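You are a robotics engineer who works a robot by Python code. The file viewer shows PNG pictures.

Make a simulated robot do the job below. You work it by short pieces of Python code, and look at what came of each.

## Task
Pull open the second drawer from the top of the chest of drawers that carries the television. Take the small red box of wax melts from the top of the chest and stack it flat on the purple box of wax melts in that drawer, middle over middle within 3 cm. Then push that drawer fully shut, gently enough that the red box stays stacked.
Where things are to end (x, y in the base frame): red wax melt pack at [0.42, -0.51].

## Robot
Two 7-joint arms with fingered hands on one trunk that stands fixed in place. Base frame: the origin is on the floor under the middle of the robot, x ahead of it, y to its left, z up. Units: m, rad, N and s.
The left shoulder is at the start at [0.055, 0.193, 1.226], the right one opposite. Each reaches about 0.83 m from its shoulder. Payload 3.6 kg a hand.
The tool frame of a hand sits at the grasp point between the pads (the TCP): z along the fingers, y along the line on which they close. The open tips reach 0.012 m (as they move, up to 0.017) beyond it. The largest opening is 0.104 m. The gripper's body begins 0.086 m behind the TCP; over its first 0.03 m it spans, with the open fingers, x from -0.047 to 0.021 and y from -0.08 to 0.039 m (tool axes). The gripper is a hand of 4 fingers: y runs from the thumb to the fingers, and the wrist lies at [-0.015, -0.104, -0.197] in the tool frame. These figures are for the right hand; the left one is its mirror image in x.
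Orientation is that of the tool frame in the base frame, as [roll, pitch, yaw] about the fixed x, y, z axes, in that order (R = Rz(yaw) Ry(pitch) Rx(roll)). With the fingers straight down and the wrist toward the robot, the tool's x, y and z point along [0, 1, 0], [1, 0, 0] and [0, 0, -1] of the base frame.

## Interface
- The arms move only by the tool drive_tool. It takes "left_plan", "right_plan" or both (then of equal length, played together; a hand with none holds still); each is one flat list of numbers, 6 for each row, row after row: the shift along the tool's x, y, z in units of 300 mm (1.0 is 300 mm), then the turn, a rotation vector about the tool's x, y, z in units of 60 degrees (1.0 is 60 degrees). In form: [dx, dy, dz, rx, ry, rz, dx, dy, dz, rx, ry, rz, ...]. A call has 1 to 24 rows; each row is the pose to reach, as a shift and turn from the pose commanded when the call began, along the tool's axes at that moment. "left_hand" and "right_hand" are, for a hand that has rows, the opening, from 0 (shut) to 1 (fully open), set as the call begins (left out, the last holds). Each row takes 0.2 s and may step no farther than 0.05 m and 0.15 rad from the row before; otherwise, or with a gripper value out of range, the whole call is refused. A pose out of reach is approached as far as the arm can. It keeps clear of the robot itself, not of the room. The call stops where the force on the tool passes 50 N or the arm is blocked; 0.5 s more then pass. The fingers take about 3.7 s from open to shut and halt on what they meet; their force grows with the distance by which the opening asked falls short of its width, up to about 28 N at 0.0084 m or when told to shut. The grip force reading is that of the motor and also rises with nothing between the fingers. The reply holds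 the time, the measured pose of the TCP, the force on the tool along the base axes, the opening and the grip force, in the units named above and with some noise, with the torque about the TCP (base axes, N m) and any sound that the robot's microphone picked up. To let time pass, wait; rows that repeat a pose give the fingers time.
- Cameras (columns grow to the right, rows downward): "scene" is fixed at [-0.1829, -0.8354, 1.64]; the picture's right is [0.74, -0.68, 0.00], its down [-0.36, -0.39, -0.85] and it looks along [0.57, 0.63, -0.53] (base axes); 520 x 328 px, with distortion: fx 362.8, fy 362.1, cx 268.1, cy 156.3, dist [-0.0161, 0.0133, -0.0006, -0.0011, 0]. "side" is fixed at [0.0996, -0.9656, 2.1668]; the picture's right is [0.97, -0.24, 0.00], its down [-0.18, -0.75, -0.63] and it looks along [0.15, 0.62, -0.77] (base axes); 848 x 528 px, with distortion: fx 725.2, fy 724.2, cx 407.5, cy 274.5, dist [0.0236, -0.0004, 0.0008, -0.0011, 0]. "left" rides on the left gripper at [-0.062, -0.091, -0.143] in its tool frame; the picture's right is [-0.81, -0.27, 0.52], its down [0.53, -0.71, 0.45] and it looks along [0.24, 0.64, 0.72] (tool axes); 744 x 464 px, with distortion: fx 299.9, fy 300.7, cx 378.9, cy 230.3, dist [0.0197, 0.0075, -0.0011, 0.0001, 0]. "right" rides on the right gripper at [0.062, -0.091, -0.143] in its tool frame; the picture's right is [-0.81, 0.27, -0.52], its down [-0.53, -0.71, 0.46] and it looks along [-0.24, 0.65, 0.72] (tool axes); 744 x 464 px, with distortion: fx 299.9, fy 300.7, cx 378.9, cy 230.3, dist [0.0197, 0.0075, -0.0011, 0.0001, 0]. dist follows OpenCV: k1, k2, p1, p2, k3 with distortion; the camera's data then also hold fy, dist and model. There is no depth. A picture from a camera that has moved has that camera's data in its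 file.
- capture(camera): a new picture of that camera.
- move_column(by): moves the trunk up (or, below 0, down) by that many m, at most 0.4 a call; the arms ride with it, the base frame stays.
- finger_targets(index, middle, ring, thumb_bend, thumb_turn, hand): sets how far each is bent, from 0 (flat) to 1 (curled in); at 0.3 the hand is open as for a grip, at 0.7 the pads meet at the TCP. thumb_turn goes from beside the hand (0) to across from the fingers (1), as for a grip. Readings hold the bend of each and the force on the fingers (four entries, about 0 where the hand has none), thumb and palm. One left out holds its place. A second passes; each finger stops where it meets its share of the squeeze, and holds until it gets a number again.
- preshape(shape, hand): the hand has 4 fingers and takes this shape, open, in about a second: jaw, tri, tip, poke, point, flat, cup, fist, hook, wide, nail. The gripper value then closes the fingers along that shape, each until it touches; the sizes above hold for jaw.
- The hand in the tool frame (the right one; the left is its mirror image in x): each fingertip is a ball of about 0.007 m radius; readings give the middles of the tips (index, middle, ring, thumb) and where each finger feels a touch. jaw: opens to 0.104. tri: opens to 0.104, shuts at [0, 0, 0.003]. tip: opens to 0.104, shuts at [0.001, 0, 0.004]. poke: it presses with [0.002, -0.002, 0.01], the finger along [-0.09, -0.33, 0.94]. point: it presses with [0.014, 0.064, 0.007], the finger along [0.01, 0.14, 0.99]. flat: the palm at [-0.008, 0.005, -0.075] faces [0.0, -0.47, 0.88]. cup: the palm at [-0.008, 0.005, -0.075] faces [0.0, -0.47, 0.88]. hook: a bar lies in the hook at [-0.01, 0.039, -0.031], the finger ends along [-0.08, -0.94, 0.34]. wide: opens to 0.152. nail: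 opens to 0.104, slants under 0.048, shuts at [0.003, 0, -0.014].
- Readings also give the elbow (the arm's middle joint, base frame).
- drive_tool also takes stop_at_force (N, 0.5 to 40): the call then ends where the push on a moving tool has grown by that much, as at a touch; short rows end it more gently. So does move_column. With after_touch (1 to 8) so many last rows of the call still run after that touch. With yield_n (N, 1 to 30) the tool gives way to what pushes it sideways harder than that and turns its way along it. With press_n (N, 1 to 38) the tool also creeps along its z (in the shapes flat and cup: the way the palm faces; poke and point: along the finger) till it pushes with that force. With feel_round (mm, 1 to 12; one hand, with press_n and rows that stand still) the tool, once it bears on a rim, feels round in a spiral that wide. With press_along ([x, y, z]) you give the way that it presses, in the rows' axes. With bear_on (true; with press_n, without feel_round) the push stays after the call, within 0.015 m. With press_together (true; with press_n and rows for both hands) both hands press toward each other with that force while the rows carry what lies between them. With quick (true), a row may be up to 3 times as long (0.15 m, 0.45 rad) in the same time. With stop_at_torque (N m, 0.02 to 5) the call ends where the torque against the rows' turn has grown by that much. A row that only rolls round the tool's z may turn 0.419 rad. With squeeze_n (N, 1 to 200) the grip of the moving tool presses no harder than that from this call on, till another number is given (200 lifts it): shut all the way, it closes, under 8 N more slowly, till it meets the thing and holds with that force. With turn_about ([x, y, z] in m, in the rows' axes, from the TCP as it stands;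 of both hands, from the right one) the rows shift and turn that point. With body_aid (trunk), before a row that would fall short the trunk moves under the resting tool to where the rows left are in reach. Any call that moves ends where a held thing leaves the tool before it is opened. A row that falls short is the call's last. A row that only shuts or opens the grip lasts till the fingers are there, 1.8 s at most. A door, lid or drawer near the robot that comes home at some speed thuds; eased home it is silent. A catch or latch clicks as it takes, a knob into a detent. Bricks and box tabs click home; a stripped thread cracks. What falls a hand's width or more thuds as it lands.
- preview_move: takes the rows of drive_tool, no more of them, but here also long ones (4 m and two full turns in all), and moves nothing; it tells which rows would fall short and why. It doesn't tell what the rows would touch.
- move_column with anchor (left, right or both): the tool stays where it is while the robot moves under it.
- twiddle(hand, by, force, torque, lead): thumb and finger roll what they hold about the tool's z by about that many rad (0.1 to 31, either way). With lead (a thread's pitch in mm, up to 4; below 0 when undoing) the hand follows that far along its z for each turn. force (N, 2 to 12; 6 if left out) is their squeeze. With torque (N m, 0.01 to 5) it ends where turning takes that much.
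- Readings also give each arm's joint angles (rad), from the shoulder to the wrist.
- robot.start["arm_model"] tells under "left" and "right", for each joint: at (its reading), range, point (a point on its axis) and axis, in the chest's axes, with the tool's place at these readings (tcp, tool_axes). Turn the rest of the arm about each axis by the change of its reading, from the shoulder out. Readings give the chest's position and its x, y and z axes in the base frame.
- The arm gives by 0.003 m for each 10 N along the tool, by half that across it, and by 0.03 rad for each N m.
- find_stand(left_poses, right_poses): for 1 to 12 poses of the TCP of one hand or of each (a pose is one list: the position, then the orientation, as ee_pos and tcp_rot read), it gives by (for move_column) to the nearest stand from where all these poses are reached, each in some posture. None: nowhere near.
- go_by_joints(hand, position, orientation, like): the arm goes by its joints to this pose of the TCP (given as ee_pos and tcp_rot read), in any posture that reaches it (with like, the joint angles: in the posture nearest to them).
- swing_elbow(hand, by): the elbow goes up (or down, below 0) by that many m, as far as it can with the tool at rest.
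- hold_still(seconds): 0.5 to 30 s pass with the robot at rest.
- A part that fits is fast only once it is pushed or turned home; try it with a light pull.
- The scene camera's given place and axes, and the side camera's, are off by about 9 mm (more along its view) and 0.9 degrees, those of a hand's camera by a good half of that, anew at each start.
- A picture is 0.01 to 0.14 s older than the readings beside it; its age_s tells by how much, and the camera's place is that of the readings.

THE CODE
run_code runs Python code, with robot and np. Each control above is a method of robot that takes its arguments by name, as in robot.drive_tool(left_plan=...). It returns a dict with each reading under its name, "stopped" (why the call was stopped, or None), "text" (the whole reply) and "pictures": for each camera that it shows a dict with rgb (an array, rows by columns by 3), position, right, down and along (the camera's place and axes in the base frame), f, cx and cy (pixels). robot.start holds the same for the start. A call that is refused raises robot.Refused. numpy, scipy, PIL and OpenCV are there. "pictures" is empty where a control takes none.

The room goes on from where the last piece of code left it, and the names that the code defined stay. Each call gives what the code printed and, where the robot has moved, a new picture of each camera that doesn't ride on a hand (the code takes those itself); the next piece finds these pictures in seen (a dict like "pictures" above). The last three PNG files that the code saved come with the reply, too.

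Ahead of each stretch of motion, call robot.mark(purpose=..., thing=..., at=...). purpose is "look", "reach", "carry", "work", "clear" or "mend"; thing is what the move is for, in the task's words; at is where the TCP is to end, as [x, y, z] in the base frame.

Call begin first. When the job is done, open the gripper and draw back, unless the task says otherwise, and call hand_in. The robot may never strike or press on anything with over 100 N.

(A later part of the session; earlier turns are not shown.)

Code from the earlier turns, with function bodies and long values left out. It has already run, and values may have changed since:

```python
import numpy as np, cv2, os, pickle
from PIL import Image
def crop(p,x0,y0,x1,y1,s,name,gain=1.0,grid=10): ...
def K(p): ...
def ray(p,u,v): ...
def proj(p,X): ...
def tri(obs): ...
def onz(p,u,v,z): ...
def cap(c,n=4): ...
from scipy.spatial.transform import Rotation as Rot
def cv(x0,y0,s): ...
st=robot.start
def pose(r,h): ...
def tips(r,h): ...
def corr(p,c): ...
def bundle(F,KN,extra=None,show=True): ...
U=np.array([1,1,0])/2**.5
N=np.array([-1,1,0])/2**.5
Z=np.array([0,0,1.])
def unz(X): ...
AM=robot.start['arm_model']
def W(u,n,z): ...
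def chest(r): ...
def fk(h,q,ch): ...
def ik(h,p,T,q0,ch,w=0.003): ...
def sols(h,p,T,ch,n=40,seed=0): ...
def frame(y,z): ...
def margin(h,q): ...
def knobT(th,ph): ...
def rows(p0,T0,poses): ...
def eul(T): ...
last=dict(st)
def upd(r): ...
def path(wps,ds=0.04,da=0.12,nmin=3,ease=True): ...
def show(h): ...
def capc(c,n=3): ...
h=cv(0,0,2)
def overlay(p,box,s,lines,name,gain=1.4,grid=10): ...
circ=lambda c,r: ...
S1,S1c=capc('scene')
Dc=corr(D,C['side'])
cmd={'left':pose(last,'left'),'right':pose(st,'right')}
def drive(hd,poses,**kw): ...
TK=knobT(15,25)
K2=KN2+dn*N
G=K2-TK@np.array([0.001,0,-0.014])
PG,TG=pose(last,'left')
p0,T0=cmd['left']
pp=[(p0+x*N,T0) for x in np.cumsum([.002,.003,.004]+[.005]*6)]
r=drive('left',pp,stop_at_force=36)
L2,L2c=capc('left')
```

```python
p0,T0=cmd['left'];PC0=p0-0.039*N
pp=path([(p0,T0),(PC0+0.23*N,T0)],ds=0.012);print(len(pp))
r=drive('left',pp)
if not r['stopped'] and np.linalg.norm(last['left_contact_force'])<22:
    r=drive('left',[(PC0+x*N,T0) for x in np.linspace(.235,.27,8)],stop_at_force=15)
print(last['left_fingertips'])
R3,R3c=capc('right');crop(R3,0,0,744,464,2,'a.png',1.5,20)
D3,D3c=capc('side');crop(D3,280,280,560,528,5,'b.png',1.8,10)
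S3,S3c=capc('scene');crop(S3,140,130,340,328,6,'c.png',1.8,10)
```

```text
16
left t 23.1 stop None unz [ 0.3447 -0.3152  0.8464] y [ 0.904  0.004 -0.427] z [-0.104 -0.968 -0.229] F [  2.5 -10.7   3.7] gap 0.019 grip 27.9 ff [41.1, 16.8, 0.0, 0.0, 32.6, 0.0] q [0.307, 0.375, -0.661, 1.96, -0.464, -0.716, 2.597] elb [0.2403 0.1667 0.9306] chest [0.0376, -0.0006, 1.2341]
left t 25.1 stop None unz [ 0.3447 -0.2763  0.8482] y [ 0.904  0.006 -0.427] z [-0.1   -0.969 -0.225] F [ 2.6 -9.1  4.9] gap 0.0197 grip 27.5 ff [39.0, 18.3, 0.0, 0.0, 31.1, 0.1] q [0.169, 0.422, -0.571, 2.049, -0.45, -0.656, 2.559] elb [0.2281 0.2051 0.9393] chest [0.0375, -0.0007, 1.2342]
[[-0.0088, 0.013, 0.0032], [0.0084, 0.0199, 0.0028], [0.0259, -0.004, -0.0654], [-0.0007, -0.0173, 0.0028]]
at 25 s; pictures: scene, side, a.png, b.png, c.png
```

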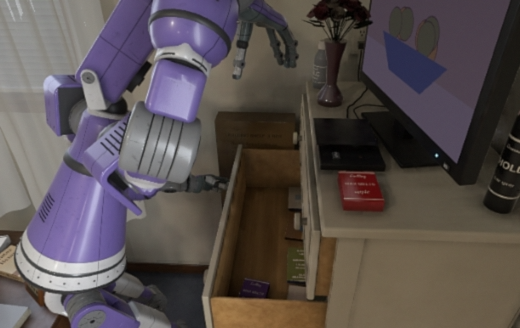

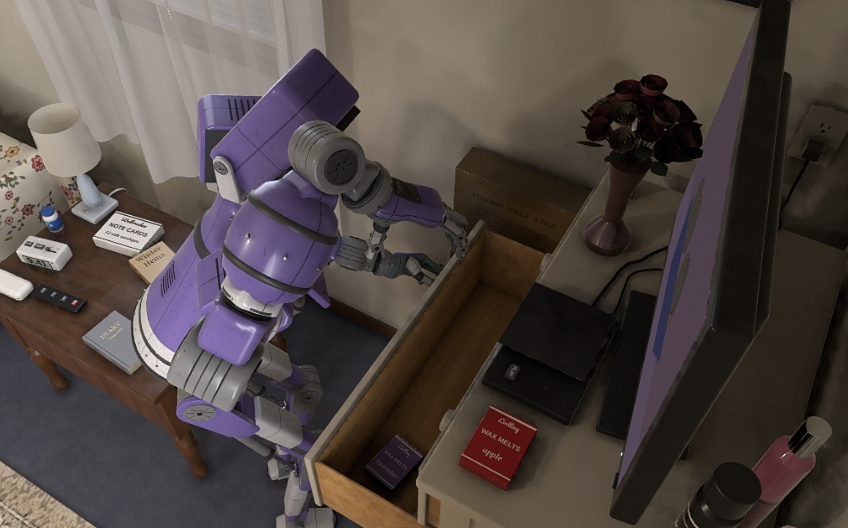

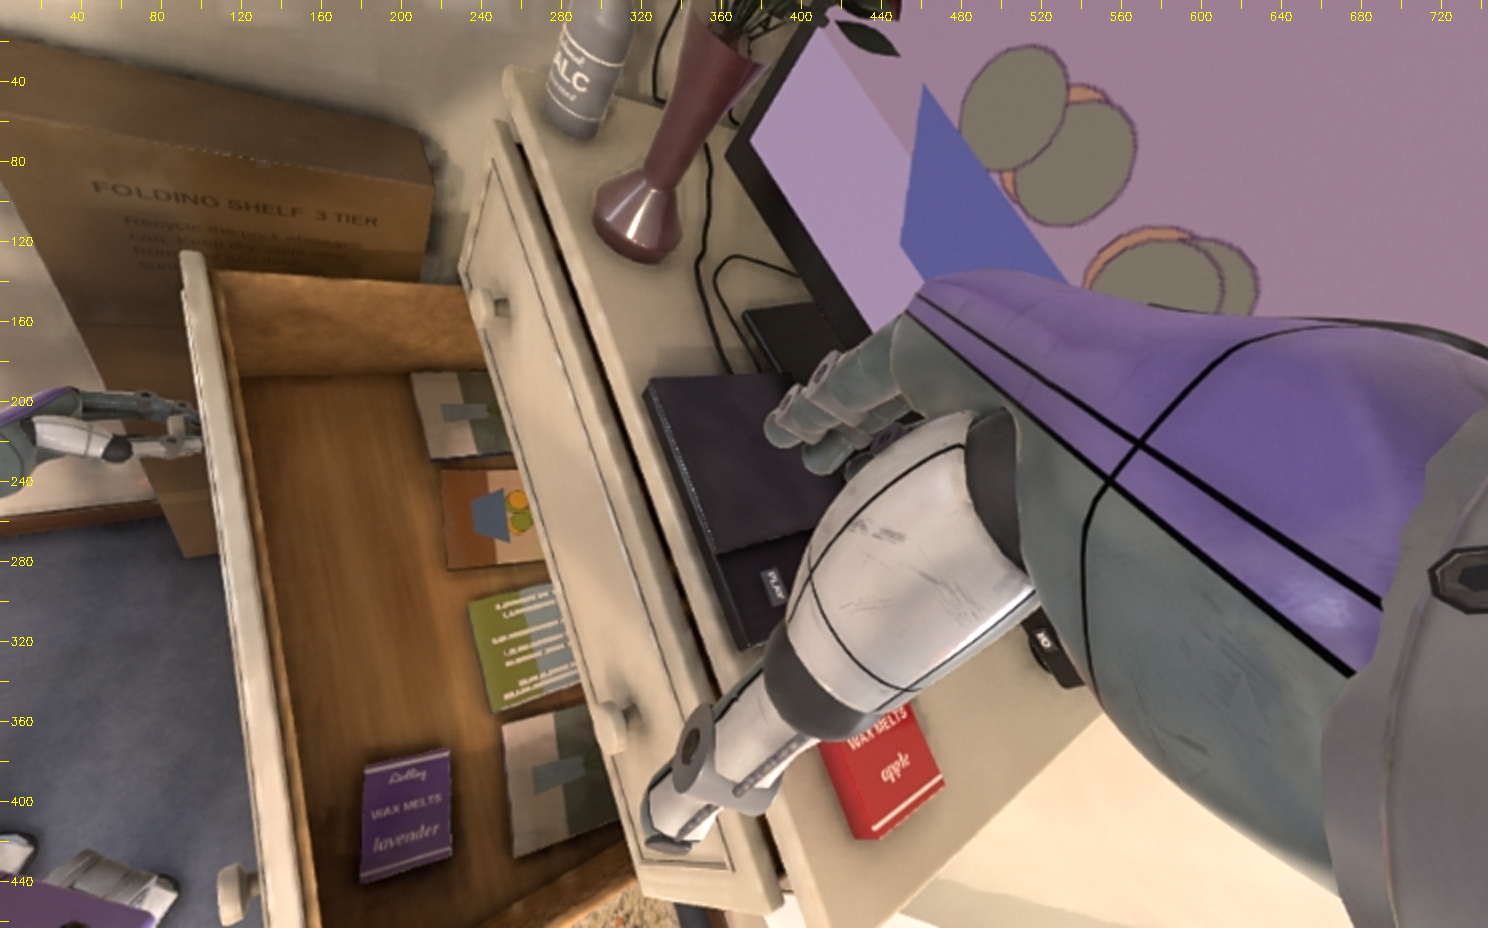

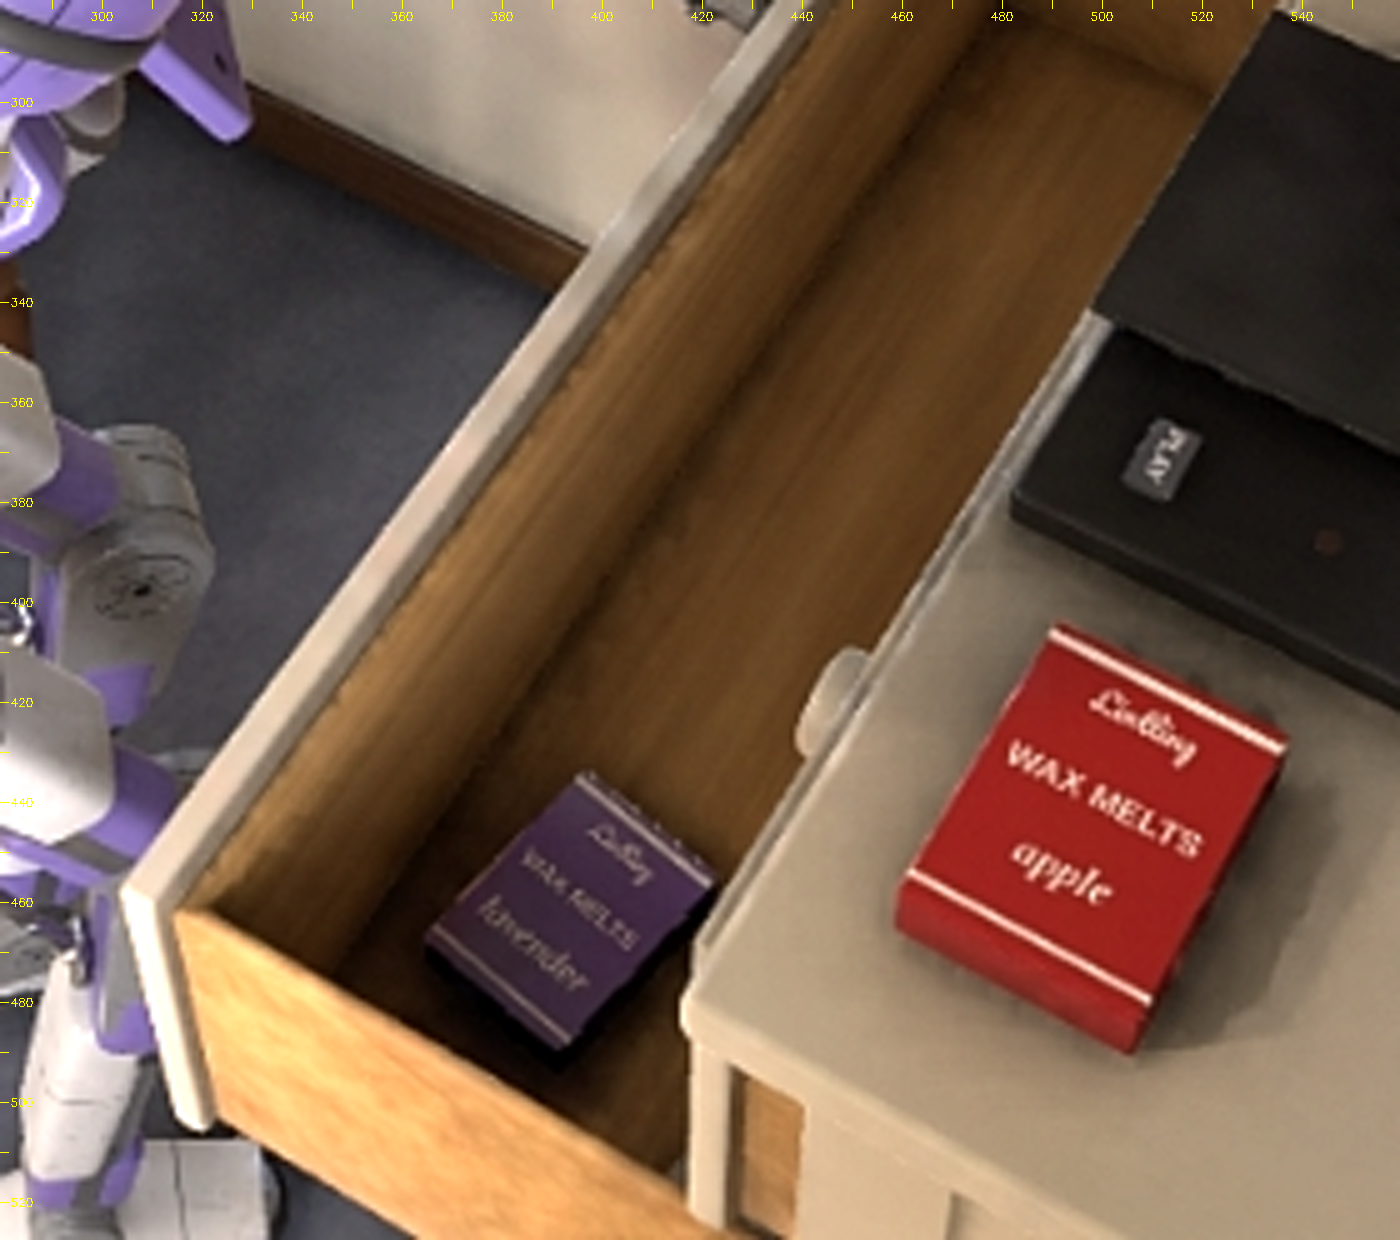

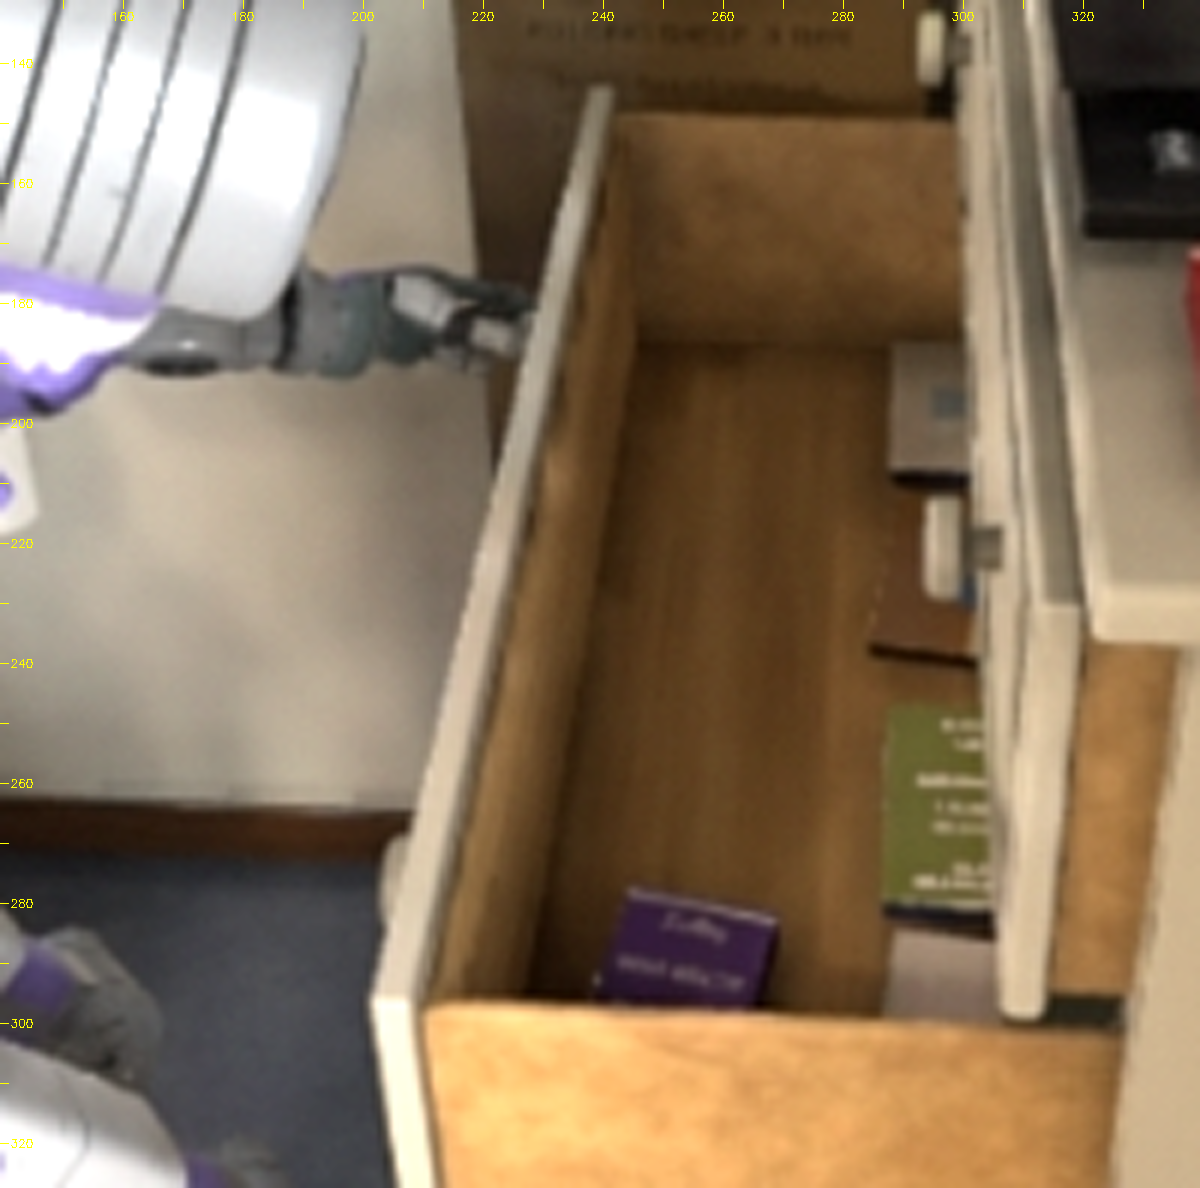

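```python
d4=cv(280,280,5);s4=cv(140,130,6)
Q={
'p_fl':[(R3c,*h(364,768)),(D3c,*d4(578,779)),(S3c,*s4(627,892))],
'p_fr':[(R3c,*h(449,753)),(D3c,*d4(712,884)),(S3c,*s4(777,920))],
'p_nl':[(R3c,*h(360,877)),(D3c,*d4(432,927))],
'p_nr':[(R3c,*h(451,850)),(D3c,*d4(569,1042))],
'front_tr_out':[(D3c,*d4(122,885)),(S3c,*s4(372,997))],
'front_tr_in':[(D3c,*d4(157,902)),(S3c,*s4(415,999))],
'front_tl_in':[(R3c,*h(203,252)),(S3c,*s4(613,87))],
'box_tr':[(D3c,*d4(178,908)),(S3c,*s4(424,1012))],
'floor_l':[(R3c,*h(240,379)),(S3c,*s4(637,340))],
'dvd2':[(R3c,*h(468,600)),(S3c,*s4(888,703))],
}
QQ={}
for k,o in Q.items():
    X,e=tri(o);QQ[k]=X;print(k,unz(X),e)
PU=np.mean([QQ[k] for k in('p_fl','p_fr','p_nl','p_nr')],0);ax=QQ['p_fl']+QQ['p_fr']-QQ['p_nl']-QQ['p_nr'];print(unz(PU),np.degrees(np.arctan2(ax@N,ax@U)),'shut at',PU-0.265*N)
crop(R3,100,330,330,464,6,'a.png',2.0)
crop(D3,270,110,480,280,7,'b.png',1.5)
crop(S3,130,0,310,90,8,'c.png',2.0)
```

```text
p_fl [-0.0102 -0.3607  0.7771] [[-0.6, 0.7], [0.3, -0.6], [0.3, 0.2]]
p_fr [-0.0267 -0.4344  0.7824] [[-0.0, -0.0], [0.0, 0.2], [-0.1, -0.1]]
p_nl [-0.1001 -0.3454  0.7822] [[-0.0, 0.0], [0.0, -0.1]]
p_nr [-0.1145 -0.4189  0.7843] [[0.2, -0.3], [-0.2, -0.0]]
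front_tr_out [-0.2056 -0.2904  0.9517] [[-0.1, -0.1], [0.1, 0.0]]
front_tr_in [-0.2048 -0.3058  0.9512] [[0.2, 0.3], [-0.3, -0.2]]
front_tl_in [ 0.4836 -0.3055  0.9511] [[-0.5, 0.1], [0.2, -0.0]]
box_tr [-0.1961 -0.3062  0.9316] [[0.1, 0.1], [-0.1, -0.1]]
floor_l [ 0.462  -0.316   0.7645] [[0.2, -0.0], [-0.1, 0.0]]
dvd2 [ 0.1334 -0.4893  0.7672] [[-0.5, 0.3], [0.3, -0.1]]
[-0.0629 -0.3899  0.7815] -9.812714122521092 shut at [ 0.4186 -0.5075  0.7815]
at 25 s; pictures: a.png, b.png, c.png
```

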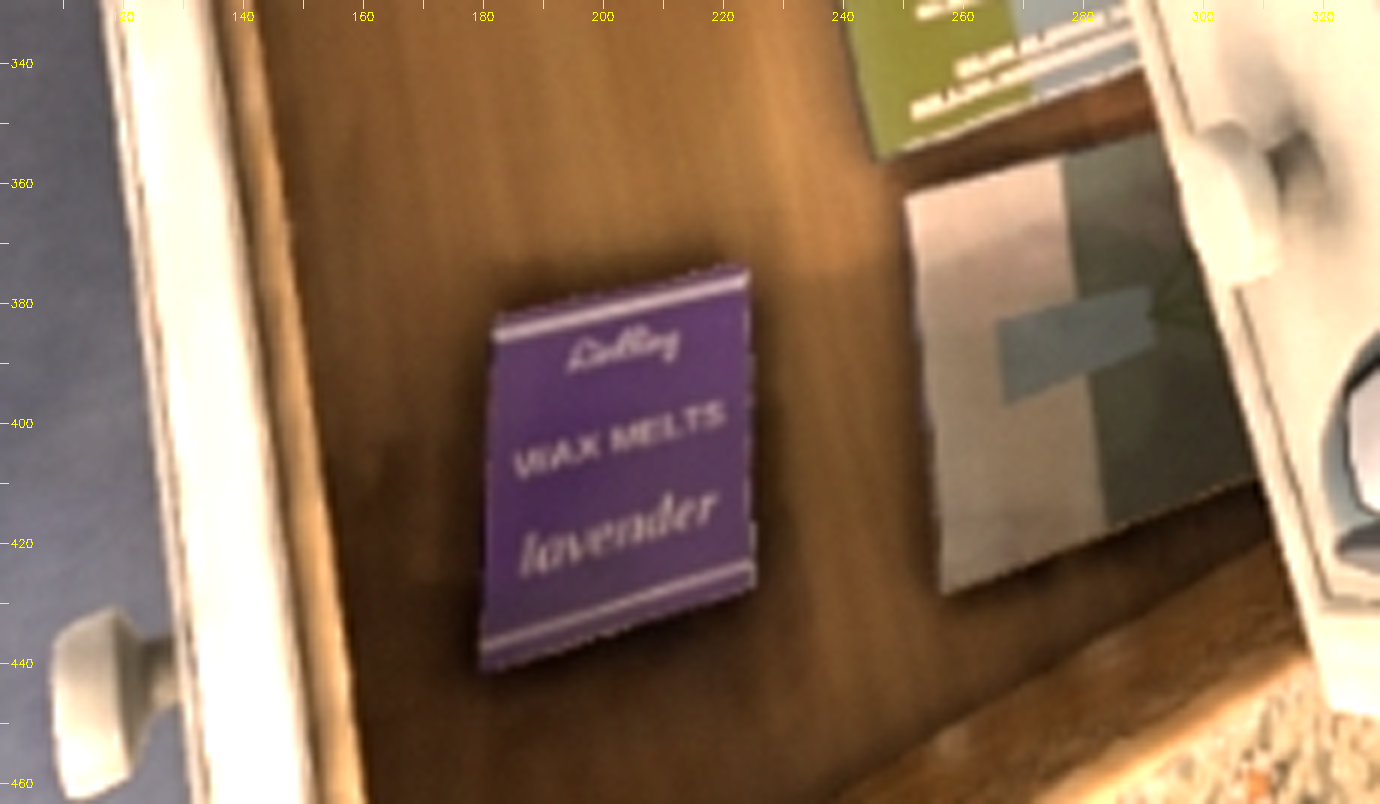

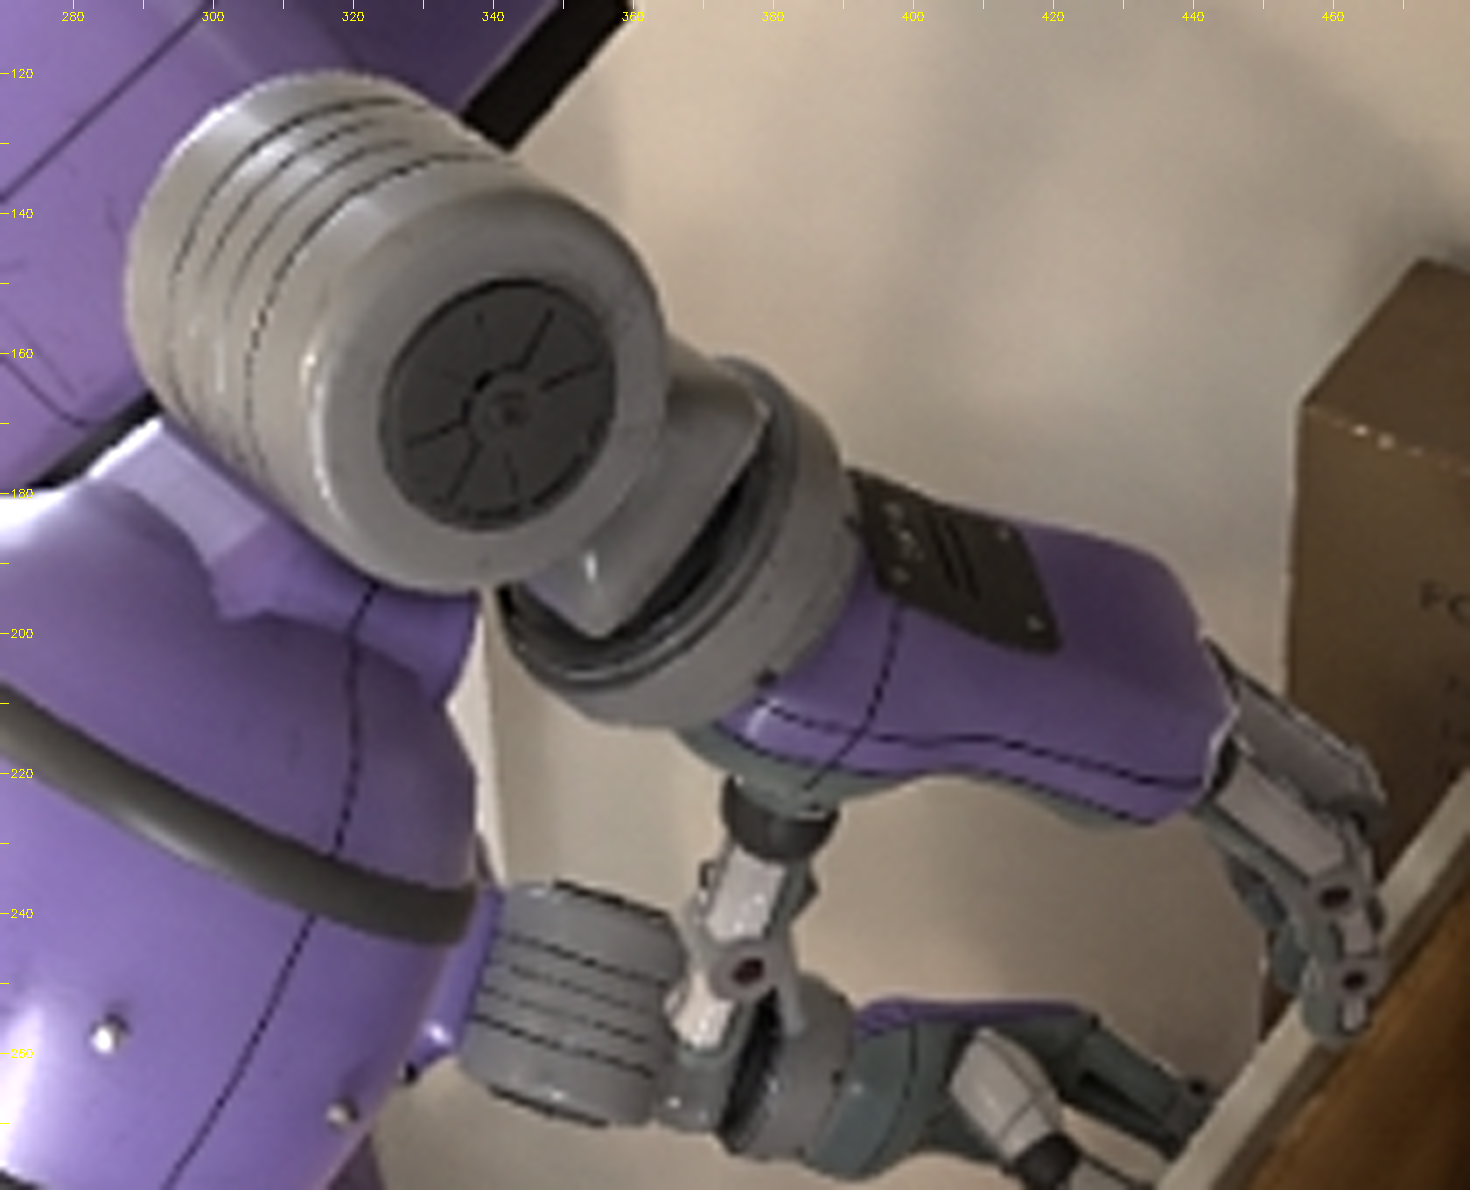

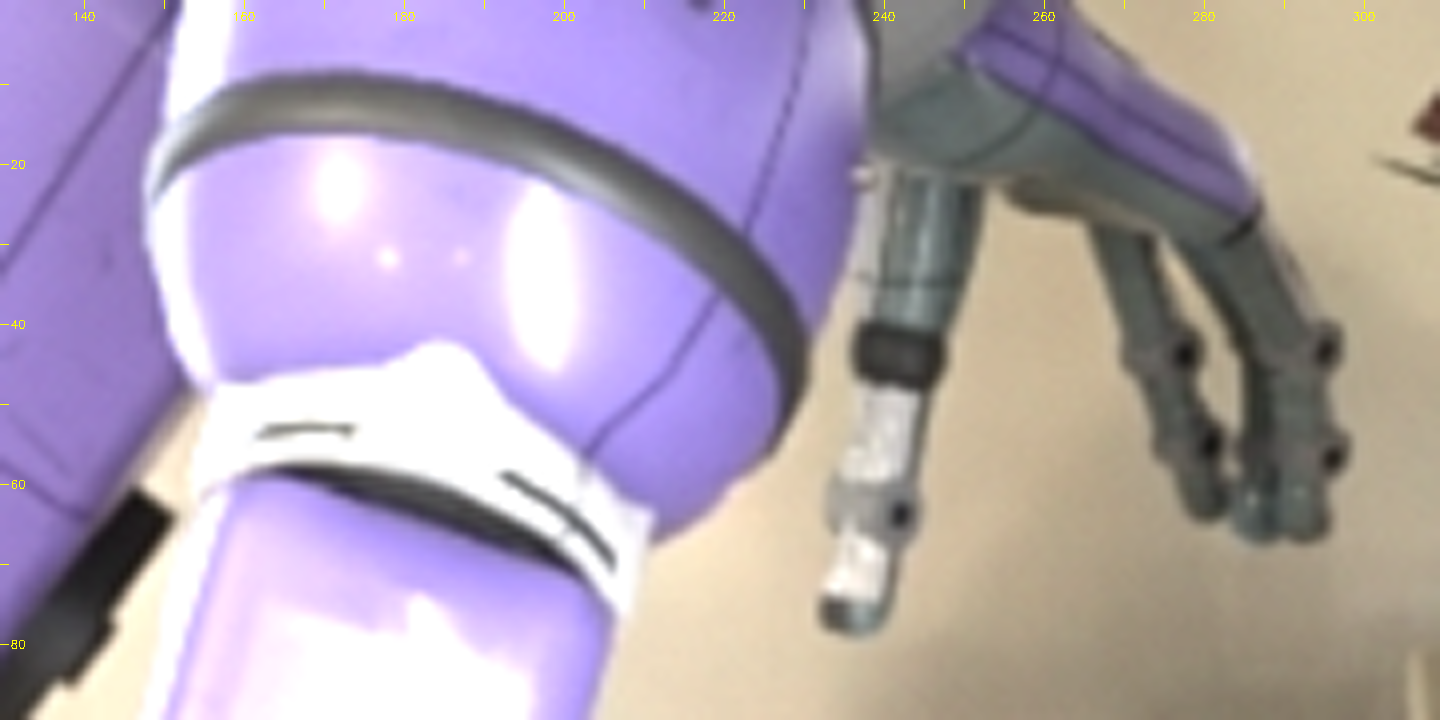

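```python
def rotm(a,t):
    Kx=np.array([[0,-a[2],a[1]],[a[2],0,-a[0]],[-a[1],a[0],0]]);return np.eye(3)+np.sin(t)*Kx+(1-np.cos(t))*Kx@Kx
def cr(a,b): return np.array([a[1]*b[2]-a[2]*b[1],a[2]*b[0]-a[0]*b[2],a[0]*b[1]-a[1]*b[0]])
def sp1(a,p,q):
    p=p-a*(a@p);q=q-a*(a@q);return np.arctan2(a@cr(p,q),p@q)
def three(a1,a2,a3,M):
    p=a3;q=M@a3;c=a1@a2
    al=(c*(a2@p)-a1@q)/(c*c-1);be=(c*(a1@q)-a2@p)/(c*c-1);x=cr(a1,a2)
    g=(1-al*al-be*be-2*al*be*c)/(x@x)
    if g<0: return []
    out=[]
    for sg in(1,-1):
        z=al*a1+be*a2+sg*np.sqrt(g)*x
        t2=sp1(a2,p,z);t1=sp1(a1,z,q);M3=(rotm(a1,t1)@rotm(a2,t2)).T@M
        out.append((t1,t2,sp1(a3,a2,M3@a2)))
    return out
m=AM['right'];AX=np.array(m['axis']);AX/=np.linalg.norm(AX,axis=1)[:,None];PT=np.array(m['point']);AT=np.array(m['at']);RG=np.array(m['range']);TA=np.array(m['tool_axes']).T
TA=Rot.from_matrix(TA).as_matrix();WR=TA.T@(PT[5]-np.array(m['tcp']))
q4s=np.linspace(0.25,2.513,300);d4s=np.array([np.linalg.norm(PT[3]+rotm(AX[3],q-AT[3])@(PT[5]-PT[3])-PT[1]) for q in q4s])
def aik(p,T,ch,nsw=48):
    c,Cx=ch;w=Cx.T@(p+T@WR-c);Tc=Cx.T@T;v=w-PT[1];d=np.linalg.norm(v)
    if d>d4s[0] or d<d4s[-1]: return []
    q4=np.interp(-d,-d4s,q4s);R4=rotm(AX[3],q4-AT[3]);v0=PT[3]+R4@(PT[5]-PT[3])-PT[1];v0/=np.linalg.norm(v0);v=v/d
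    x=cr(v0,v);R0=rotm(x/np.linalg.norm(x),np.arctan2(np.linalg.norm(x),v0@v));out=[]
    for sw in np.linspace(0,2*np.pi,nsw,endpoint=False):
        Rs=rotm(v,sw)@R0
        for a in three(*AX[:3],Rs):
            qa=(np.array(a)+AT[:3]+np.pi)%(2*np.pi)-np.pi
            if (qa<RG[:3,0]).any() or (qa>RG[:3,1]).any(): continue
            for b in three(*AX[4:],(Rs@R4).T@Tc@TA.T):
                q=np.r_[qa,q4,(np.array(b)+AT[4:]+np.pi)%(2*np.pi)-np.pi]
                mg=np.min(np.minimum(q-RG[:,0],RG[:,1]-q))
                if mg>0: out.append((mg,q,c+Cx@(PT[1]+Rs@(PT[3]-PT[1]))))
    return out
def hand_sph(half):
    s=[((-.015,-.104,-.197),.046),((.065,-.099,-.152),.021),((.035,-.08,-.145),.01)]
    ax_=np.array([0,.6,.8]);e2=np.array([0,.8,-.6])
    for t in np.linspace(0,2*np.pi,10,endpoint=False):
        for l in(0,.015): s.append((np.array([-.015,-.0713,-.1533])+l*ax_+.026*(np.cos(t)*np.array([1,0,0])+np.sin(t)*e2),.011))
    for x in(-.028,.002):
        for y,z in((-.05,-.12),(-.02,-.11),(.0,-.098),(.022,-.088)): s.append(((x,y,z),.02))
    for x0,x1 in((.012,.006),(-.012,-.011),(-.036,-.028)):
        for f in(0,.33,.66): s.append(((x0+(x1-x0)*f,.04+(half-.035)*min(1,f*1.5),-.075*(1-f)),.01))
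    for f in(0,.33,.66): s.append(((0,-.045+(.045-half-.005)*f,-.095*(1-f)),.017-.008*f))
    return np.array([a for a,b in s],float),np.array([b for a,b in s])
def boxes(d=0.265):
    e=d-0.265
    return {'panel':((-.206,-.306+e,.742),(.484,-.287+e,.952)),'fwall':((-.196,-.318+e,.75),(.474,-.306+e,.932)),'swall':((-.197,-.6,.75),(-.184,-.306+e,.932)),
    'floor':((-.197,-.6,.74),(.474,-.306+e,.768)),'chest':((-.225,-.98,0),(.525,-.57,1.201)),'top':((-.228,-.98,1.175),(.525,-.54,1.201)),'d1':((-.206,-.58,.955),(.484,-.522,1.168)),
    'k1':((-.086,-.53,1.04),(-.046,-.495,1.08)),'dvd':((-.058,-.68,1.2),(.15,-.541,1.232)),'tv':((-.22,-.82,1.24),(.45,-.72,1.75)),'roses':((.25,-.72,1.2),(.47,-.5,1.53))}
def clear(cs,rs,B):
    X=np.stack([cs@U,cs@N,cs[:,2]],1);best=(9,None,None)
    for k,(lo,hi) in B.items():
        dd=np.linalg.norm(np.maximum(0,np.maximum(np.array(lo)-X,X-np.array(hi))),axis=1)-rs;i=dd.argmin()
        if dd[i]<best[0]: best=(round(float(dd[i]),4),k,int(i))
    return best
def hand_clear(p,T,half,B):
    c,r_=hand_sph(half);return clear(p+c@T.T,r_,B)
def arm_clear(p,T,el,B):
    w=p+T@WR;f=np.array([.2,.35,.5,.65,.8,1]);return clear(w+f[:,None]*(el-w),np.array([.04,.062,.068,.06,.055,.07]),B)
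def gT(yaw,beta,alpha=0):
    y=np.cos(np.radians(yaw))*U+np.sin(np.radians(yaw))*N
    return frame(y,-Z)@rotm([1,0,0],np.radians(alpha))@rotm([0,1,0],np.radians(beta))
ch=chest(last);B=boxes();PL=W(-.063,-.39,.799);PK=W(-.139,-.6188,1.218)
print('yaw beta clearance')
for yaw in(-190,-170,-150,-130,-70,-55,-40,-25,-10,10):
    for beta in(-15,0,10,20,30):
        T=gT(yaw,beta);c=hand_clear(PL,T,.055,B)
        if c[0]<0.004: continue
        ss=[(mg,q,el,arm_clear(PL,T,el,B)) for mg,q,el in aik(PL,T,ch)];ss=[s_ for s_ in ss if s_[3][0]>0.01]
        cur=[s_ for s_ in ss if s_[1][4]+s_[1][6]<-0.8 and s_[1][5]>-0.3]
        f=lambda ss:None if not ss else (lambda b:(round(float(b[0]),2),b[1].round(2).tolist(),unz(b[2]).round(2).tolist(),b[3][0],len(ss)))(max(ss,key=lambda a:a[0]))
        print(yaw,beta,c,'\n     any',f(ss),'\n     cur',f(cur))
```

```text
yaw beta clearance
-190 -15 (0.0086, 'd1', 1) 
     any (0.05, [2.02, -0.33, 2.52, 1.98, -2.27, -0.65, 1.52], [0.18, -0.33, 1.22], 0.0557, 2) 
     cur None
-190 0 (0.0196, 'fwall', 37) 
     any (0.18, [1.05, 1.15, -1.37, 2.12, -1.97, 1.82, 0.42], [-0.22, -0.44, 1.11], 0.0109, 4) 
     cur (0.18, [1.05, 1.15, -1.37, 2.12, -1.97, 1.82, 0.42], [-0.22, -0.44, 1.11], 0.0109, 2)
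-190 10 (0.006, 'fwall', 26) 
     any (0.08, [0.99, 1.09, -1.36, 2.17, -2.12, 1.92, 0.6], [-0.21, -0.43, 1.09], 0.0185, 2) 
     cur (0.08, [0.99, 1.09, -1.36, 2.17, -2.12, 1.92, 0.6], [-0.21, -0.43, 1.09], 0.0185, 1)
-170 -15 (0.0341, 'd1', 1) 
     any (0.0, [0.77, 1.09, -1.0, 2.06, -2.06, 2.0, -0.13], [-0.23, -0.42, 1.08], 0.0147, 1) 
     cur (0.0, [0.77, 1.09, -1.0, 2.06, -2.06, 2.0, -0.13], [-0.23, -0.42, 1.08], 0.0147, 1)
-170 0 (0.0114, 'fwall', 14) 
     any (0.08, [0.95, 1.13, -1.32, 2.21, -2.21, 1.93, 0.18], [-0.22, -0.43, 1.1], 0.0233, 2) 
     cur (0.08, [0.95, 1.13, -1.32, 2.21, -2.21, 1.93, 0.18], [-0.22, -0.43, 1.1], 0.0233, 1)
-150 -15 (0.0234, 'fwall', 16) 
     any (0.02, [0.94, 1.11, -1.27, 2.16, -2.22, 1.98, -0.3], [-0.22, -0.43, 1.09], 0.0231, 2) 
     cur (0.02, [0.94, 1.11, -1.27, 2.16, -2.22, 1.98, -0.3], [-0.22, -0.43, 1.09], 0.0231, 1)
-10 10 (0.0098, 'panel', 1) 
     any (0.41, [-0.52, 0.73, 0.48, 2.11, 1.41, -0.94, -0.75], [-0.36, -0.22, 1.07], 0.0243, 30) 
     cur None
10 10 (0.0117, 'swall', 1) 
     any (0.5, [-0.39, 0.83, 0.41, 2.01, 1.54, -1.14, -1.04], [-0.35, -0.26, 1.06], 0.0271, 23) 
     cur None
at 25 s; pictures: none, as the robot has not moved
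```

```python
def arm_sph(p,T,el,mirror=False):
    wr=WR*([-1,1,1] if mirror else 1);w=p+T@wr;fa=(el-w)/np.linalg.norm(el-w);ha=T@np.array([0,.6,.8])
    a6=cr(fa,ha);a6/=np.linalg.norm(a6);e2=cr(a6,ha)
    c=[w+l*a6+.026*(np.cos(t)*ha+np.sin(t)*e2) for t in np.linspace(0,2*np.pi,16,endpoint=False) for l in(-.026,0,.026)];r_=[.008]*len(c)
    for f,rr in((.05,.03),(.10,.05),(.135,.062),(.165,.062),(.2,.05),(.24,.045),(.29,.065)): c.append(w+f*fa);r_.append(rr)
    return np.array(c),np.array(r_)
def draw_sph(p,box,s,sets,name,gain=1.4):
    crop(p,*box,s,name,gain,10);im=np.array(Image.open(name))
    for cs,rs in sets:
        uv=(proj(p,cs)-box[:2]+.5)*s;dep=(cs-p['position'])@p['along']
        for a_,d_,r_ in zip(uv,dep,rs): cv2.circle(im,(int(a_[0]),int(a_[1])),int(r_/d_*p['f']*s),(0,255,0),1)
    Image.fromarray(im).save(name)
pr,Tr=pose(last,'right');c_,r_=hand_sph(.06)
draw_sph(D3c,(150,100,480,430),4,[(pr+c_@Tr.T,r_),arm_sph(pr,Tr,np.array(last['right_elbow']))],'a.png')
pl,Tl=pose(st,'left')
draw_sph(Dc,(330,0,520,130),7,[(pl+(c_*[-1,1,1])@Tl.T,r_)],'b.png',2)
pl1=np.array([0.5764,-0.0777,0.8719]);Tl1=Rot.from_euler('xyz',[-2.377,1.106,3.063]).as_matrix()
draw_sph(S1c,(200,135,300,205),10,[((pl1+(c_*[-1,1,1])@Tl1.T)[:3],r_[:3])],'c.png',2)
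```

```text
at 25 s; pictures: a.png, b.png, c.png
```

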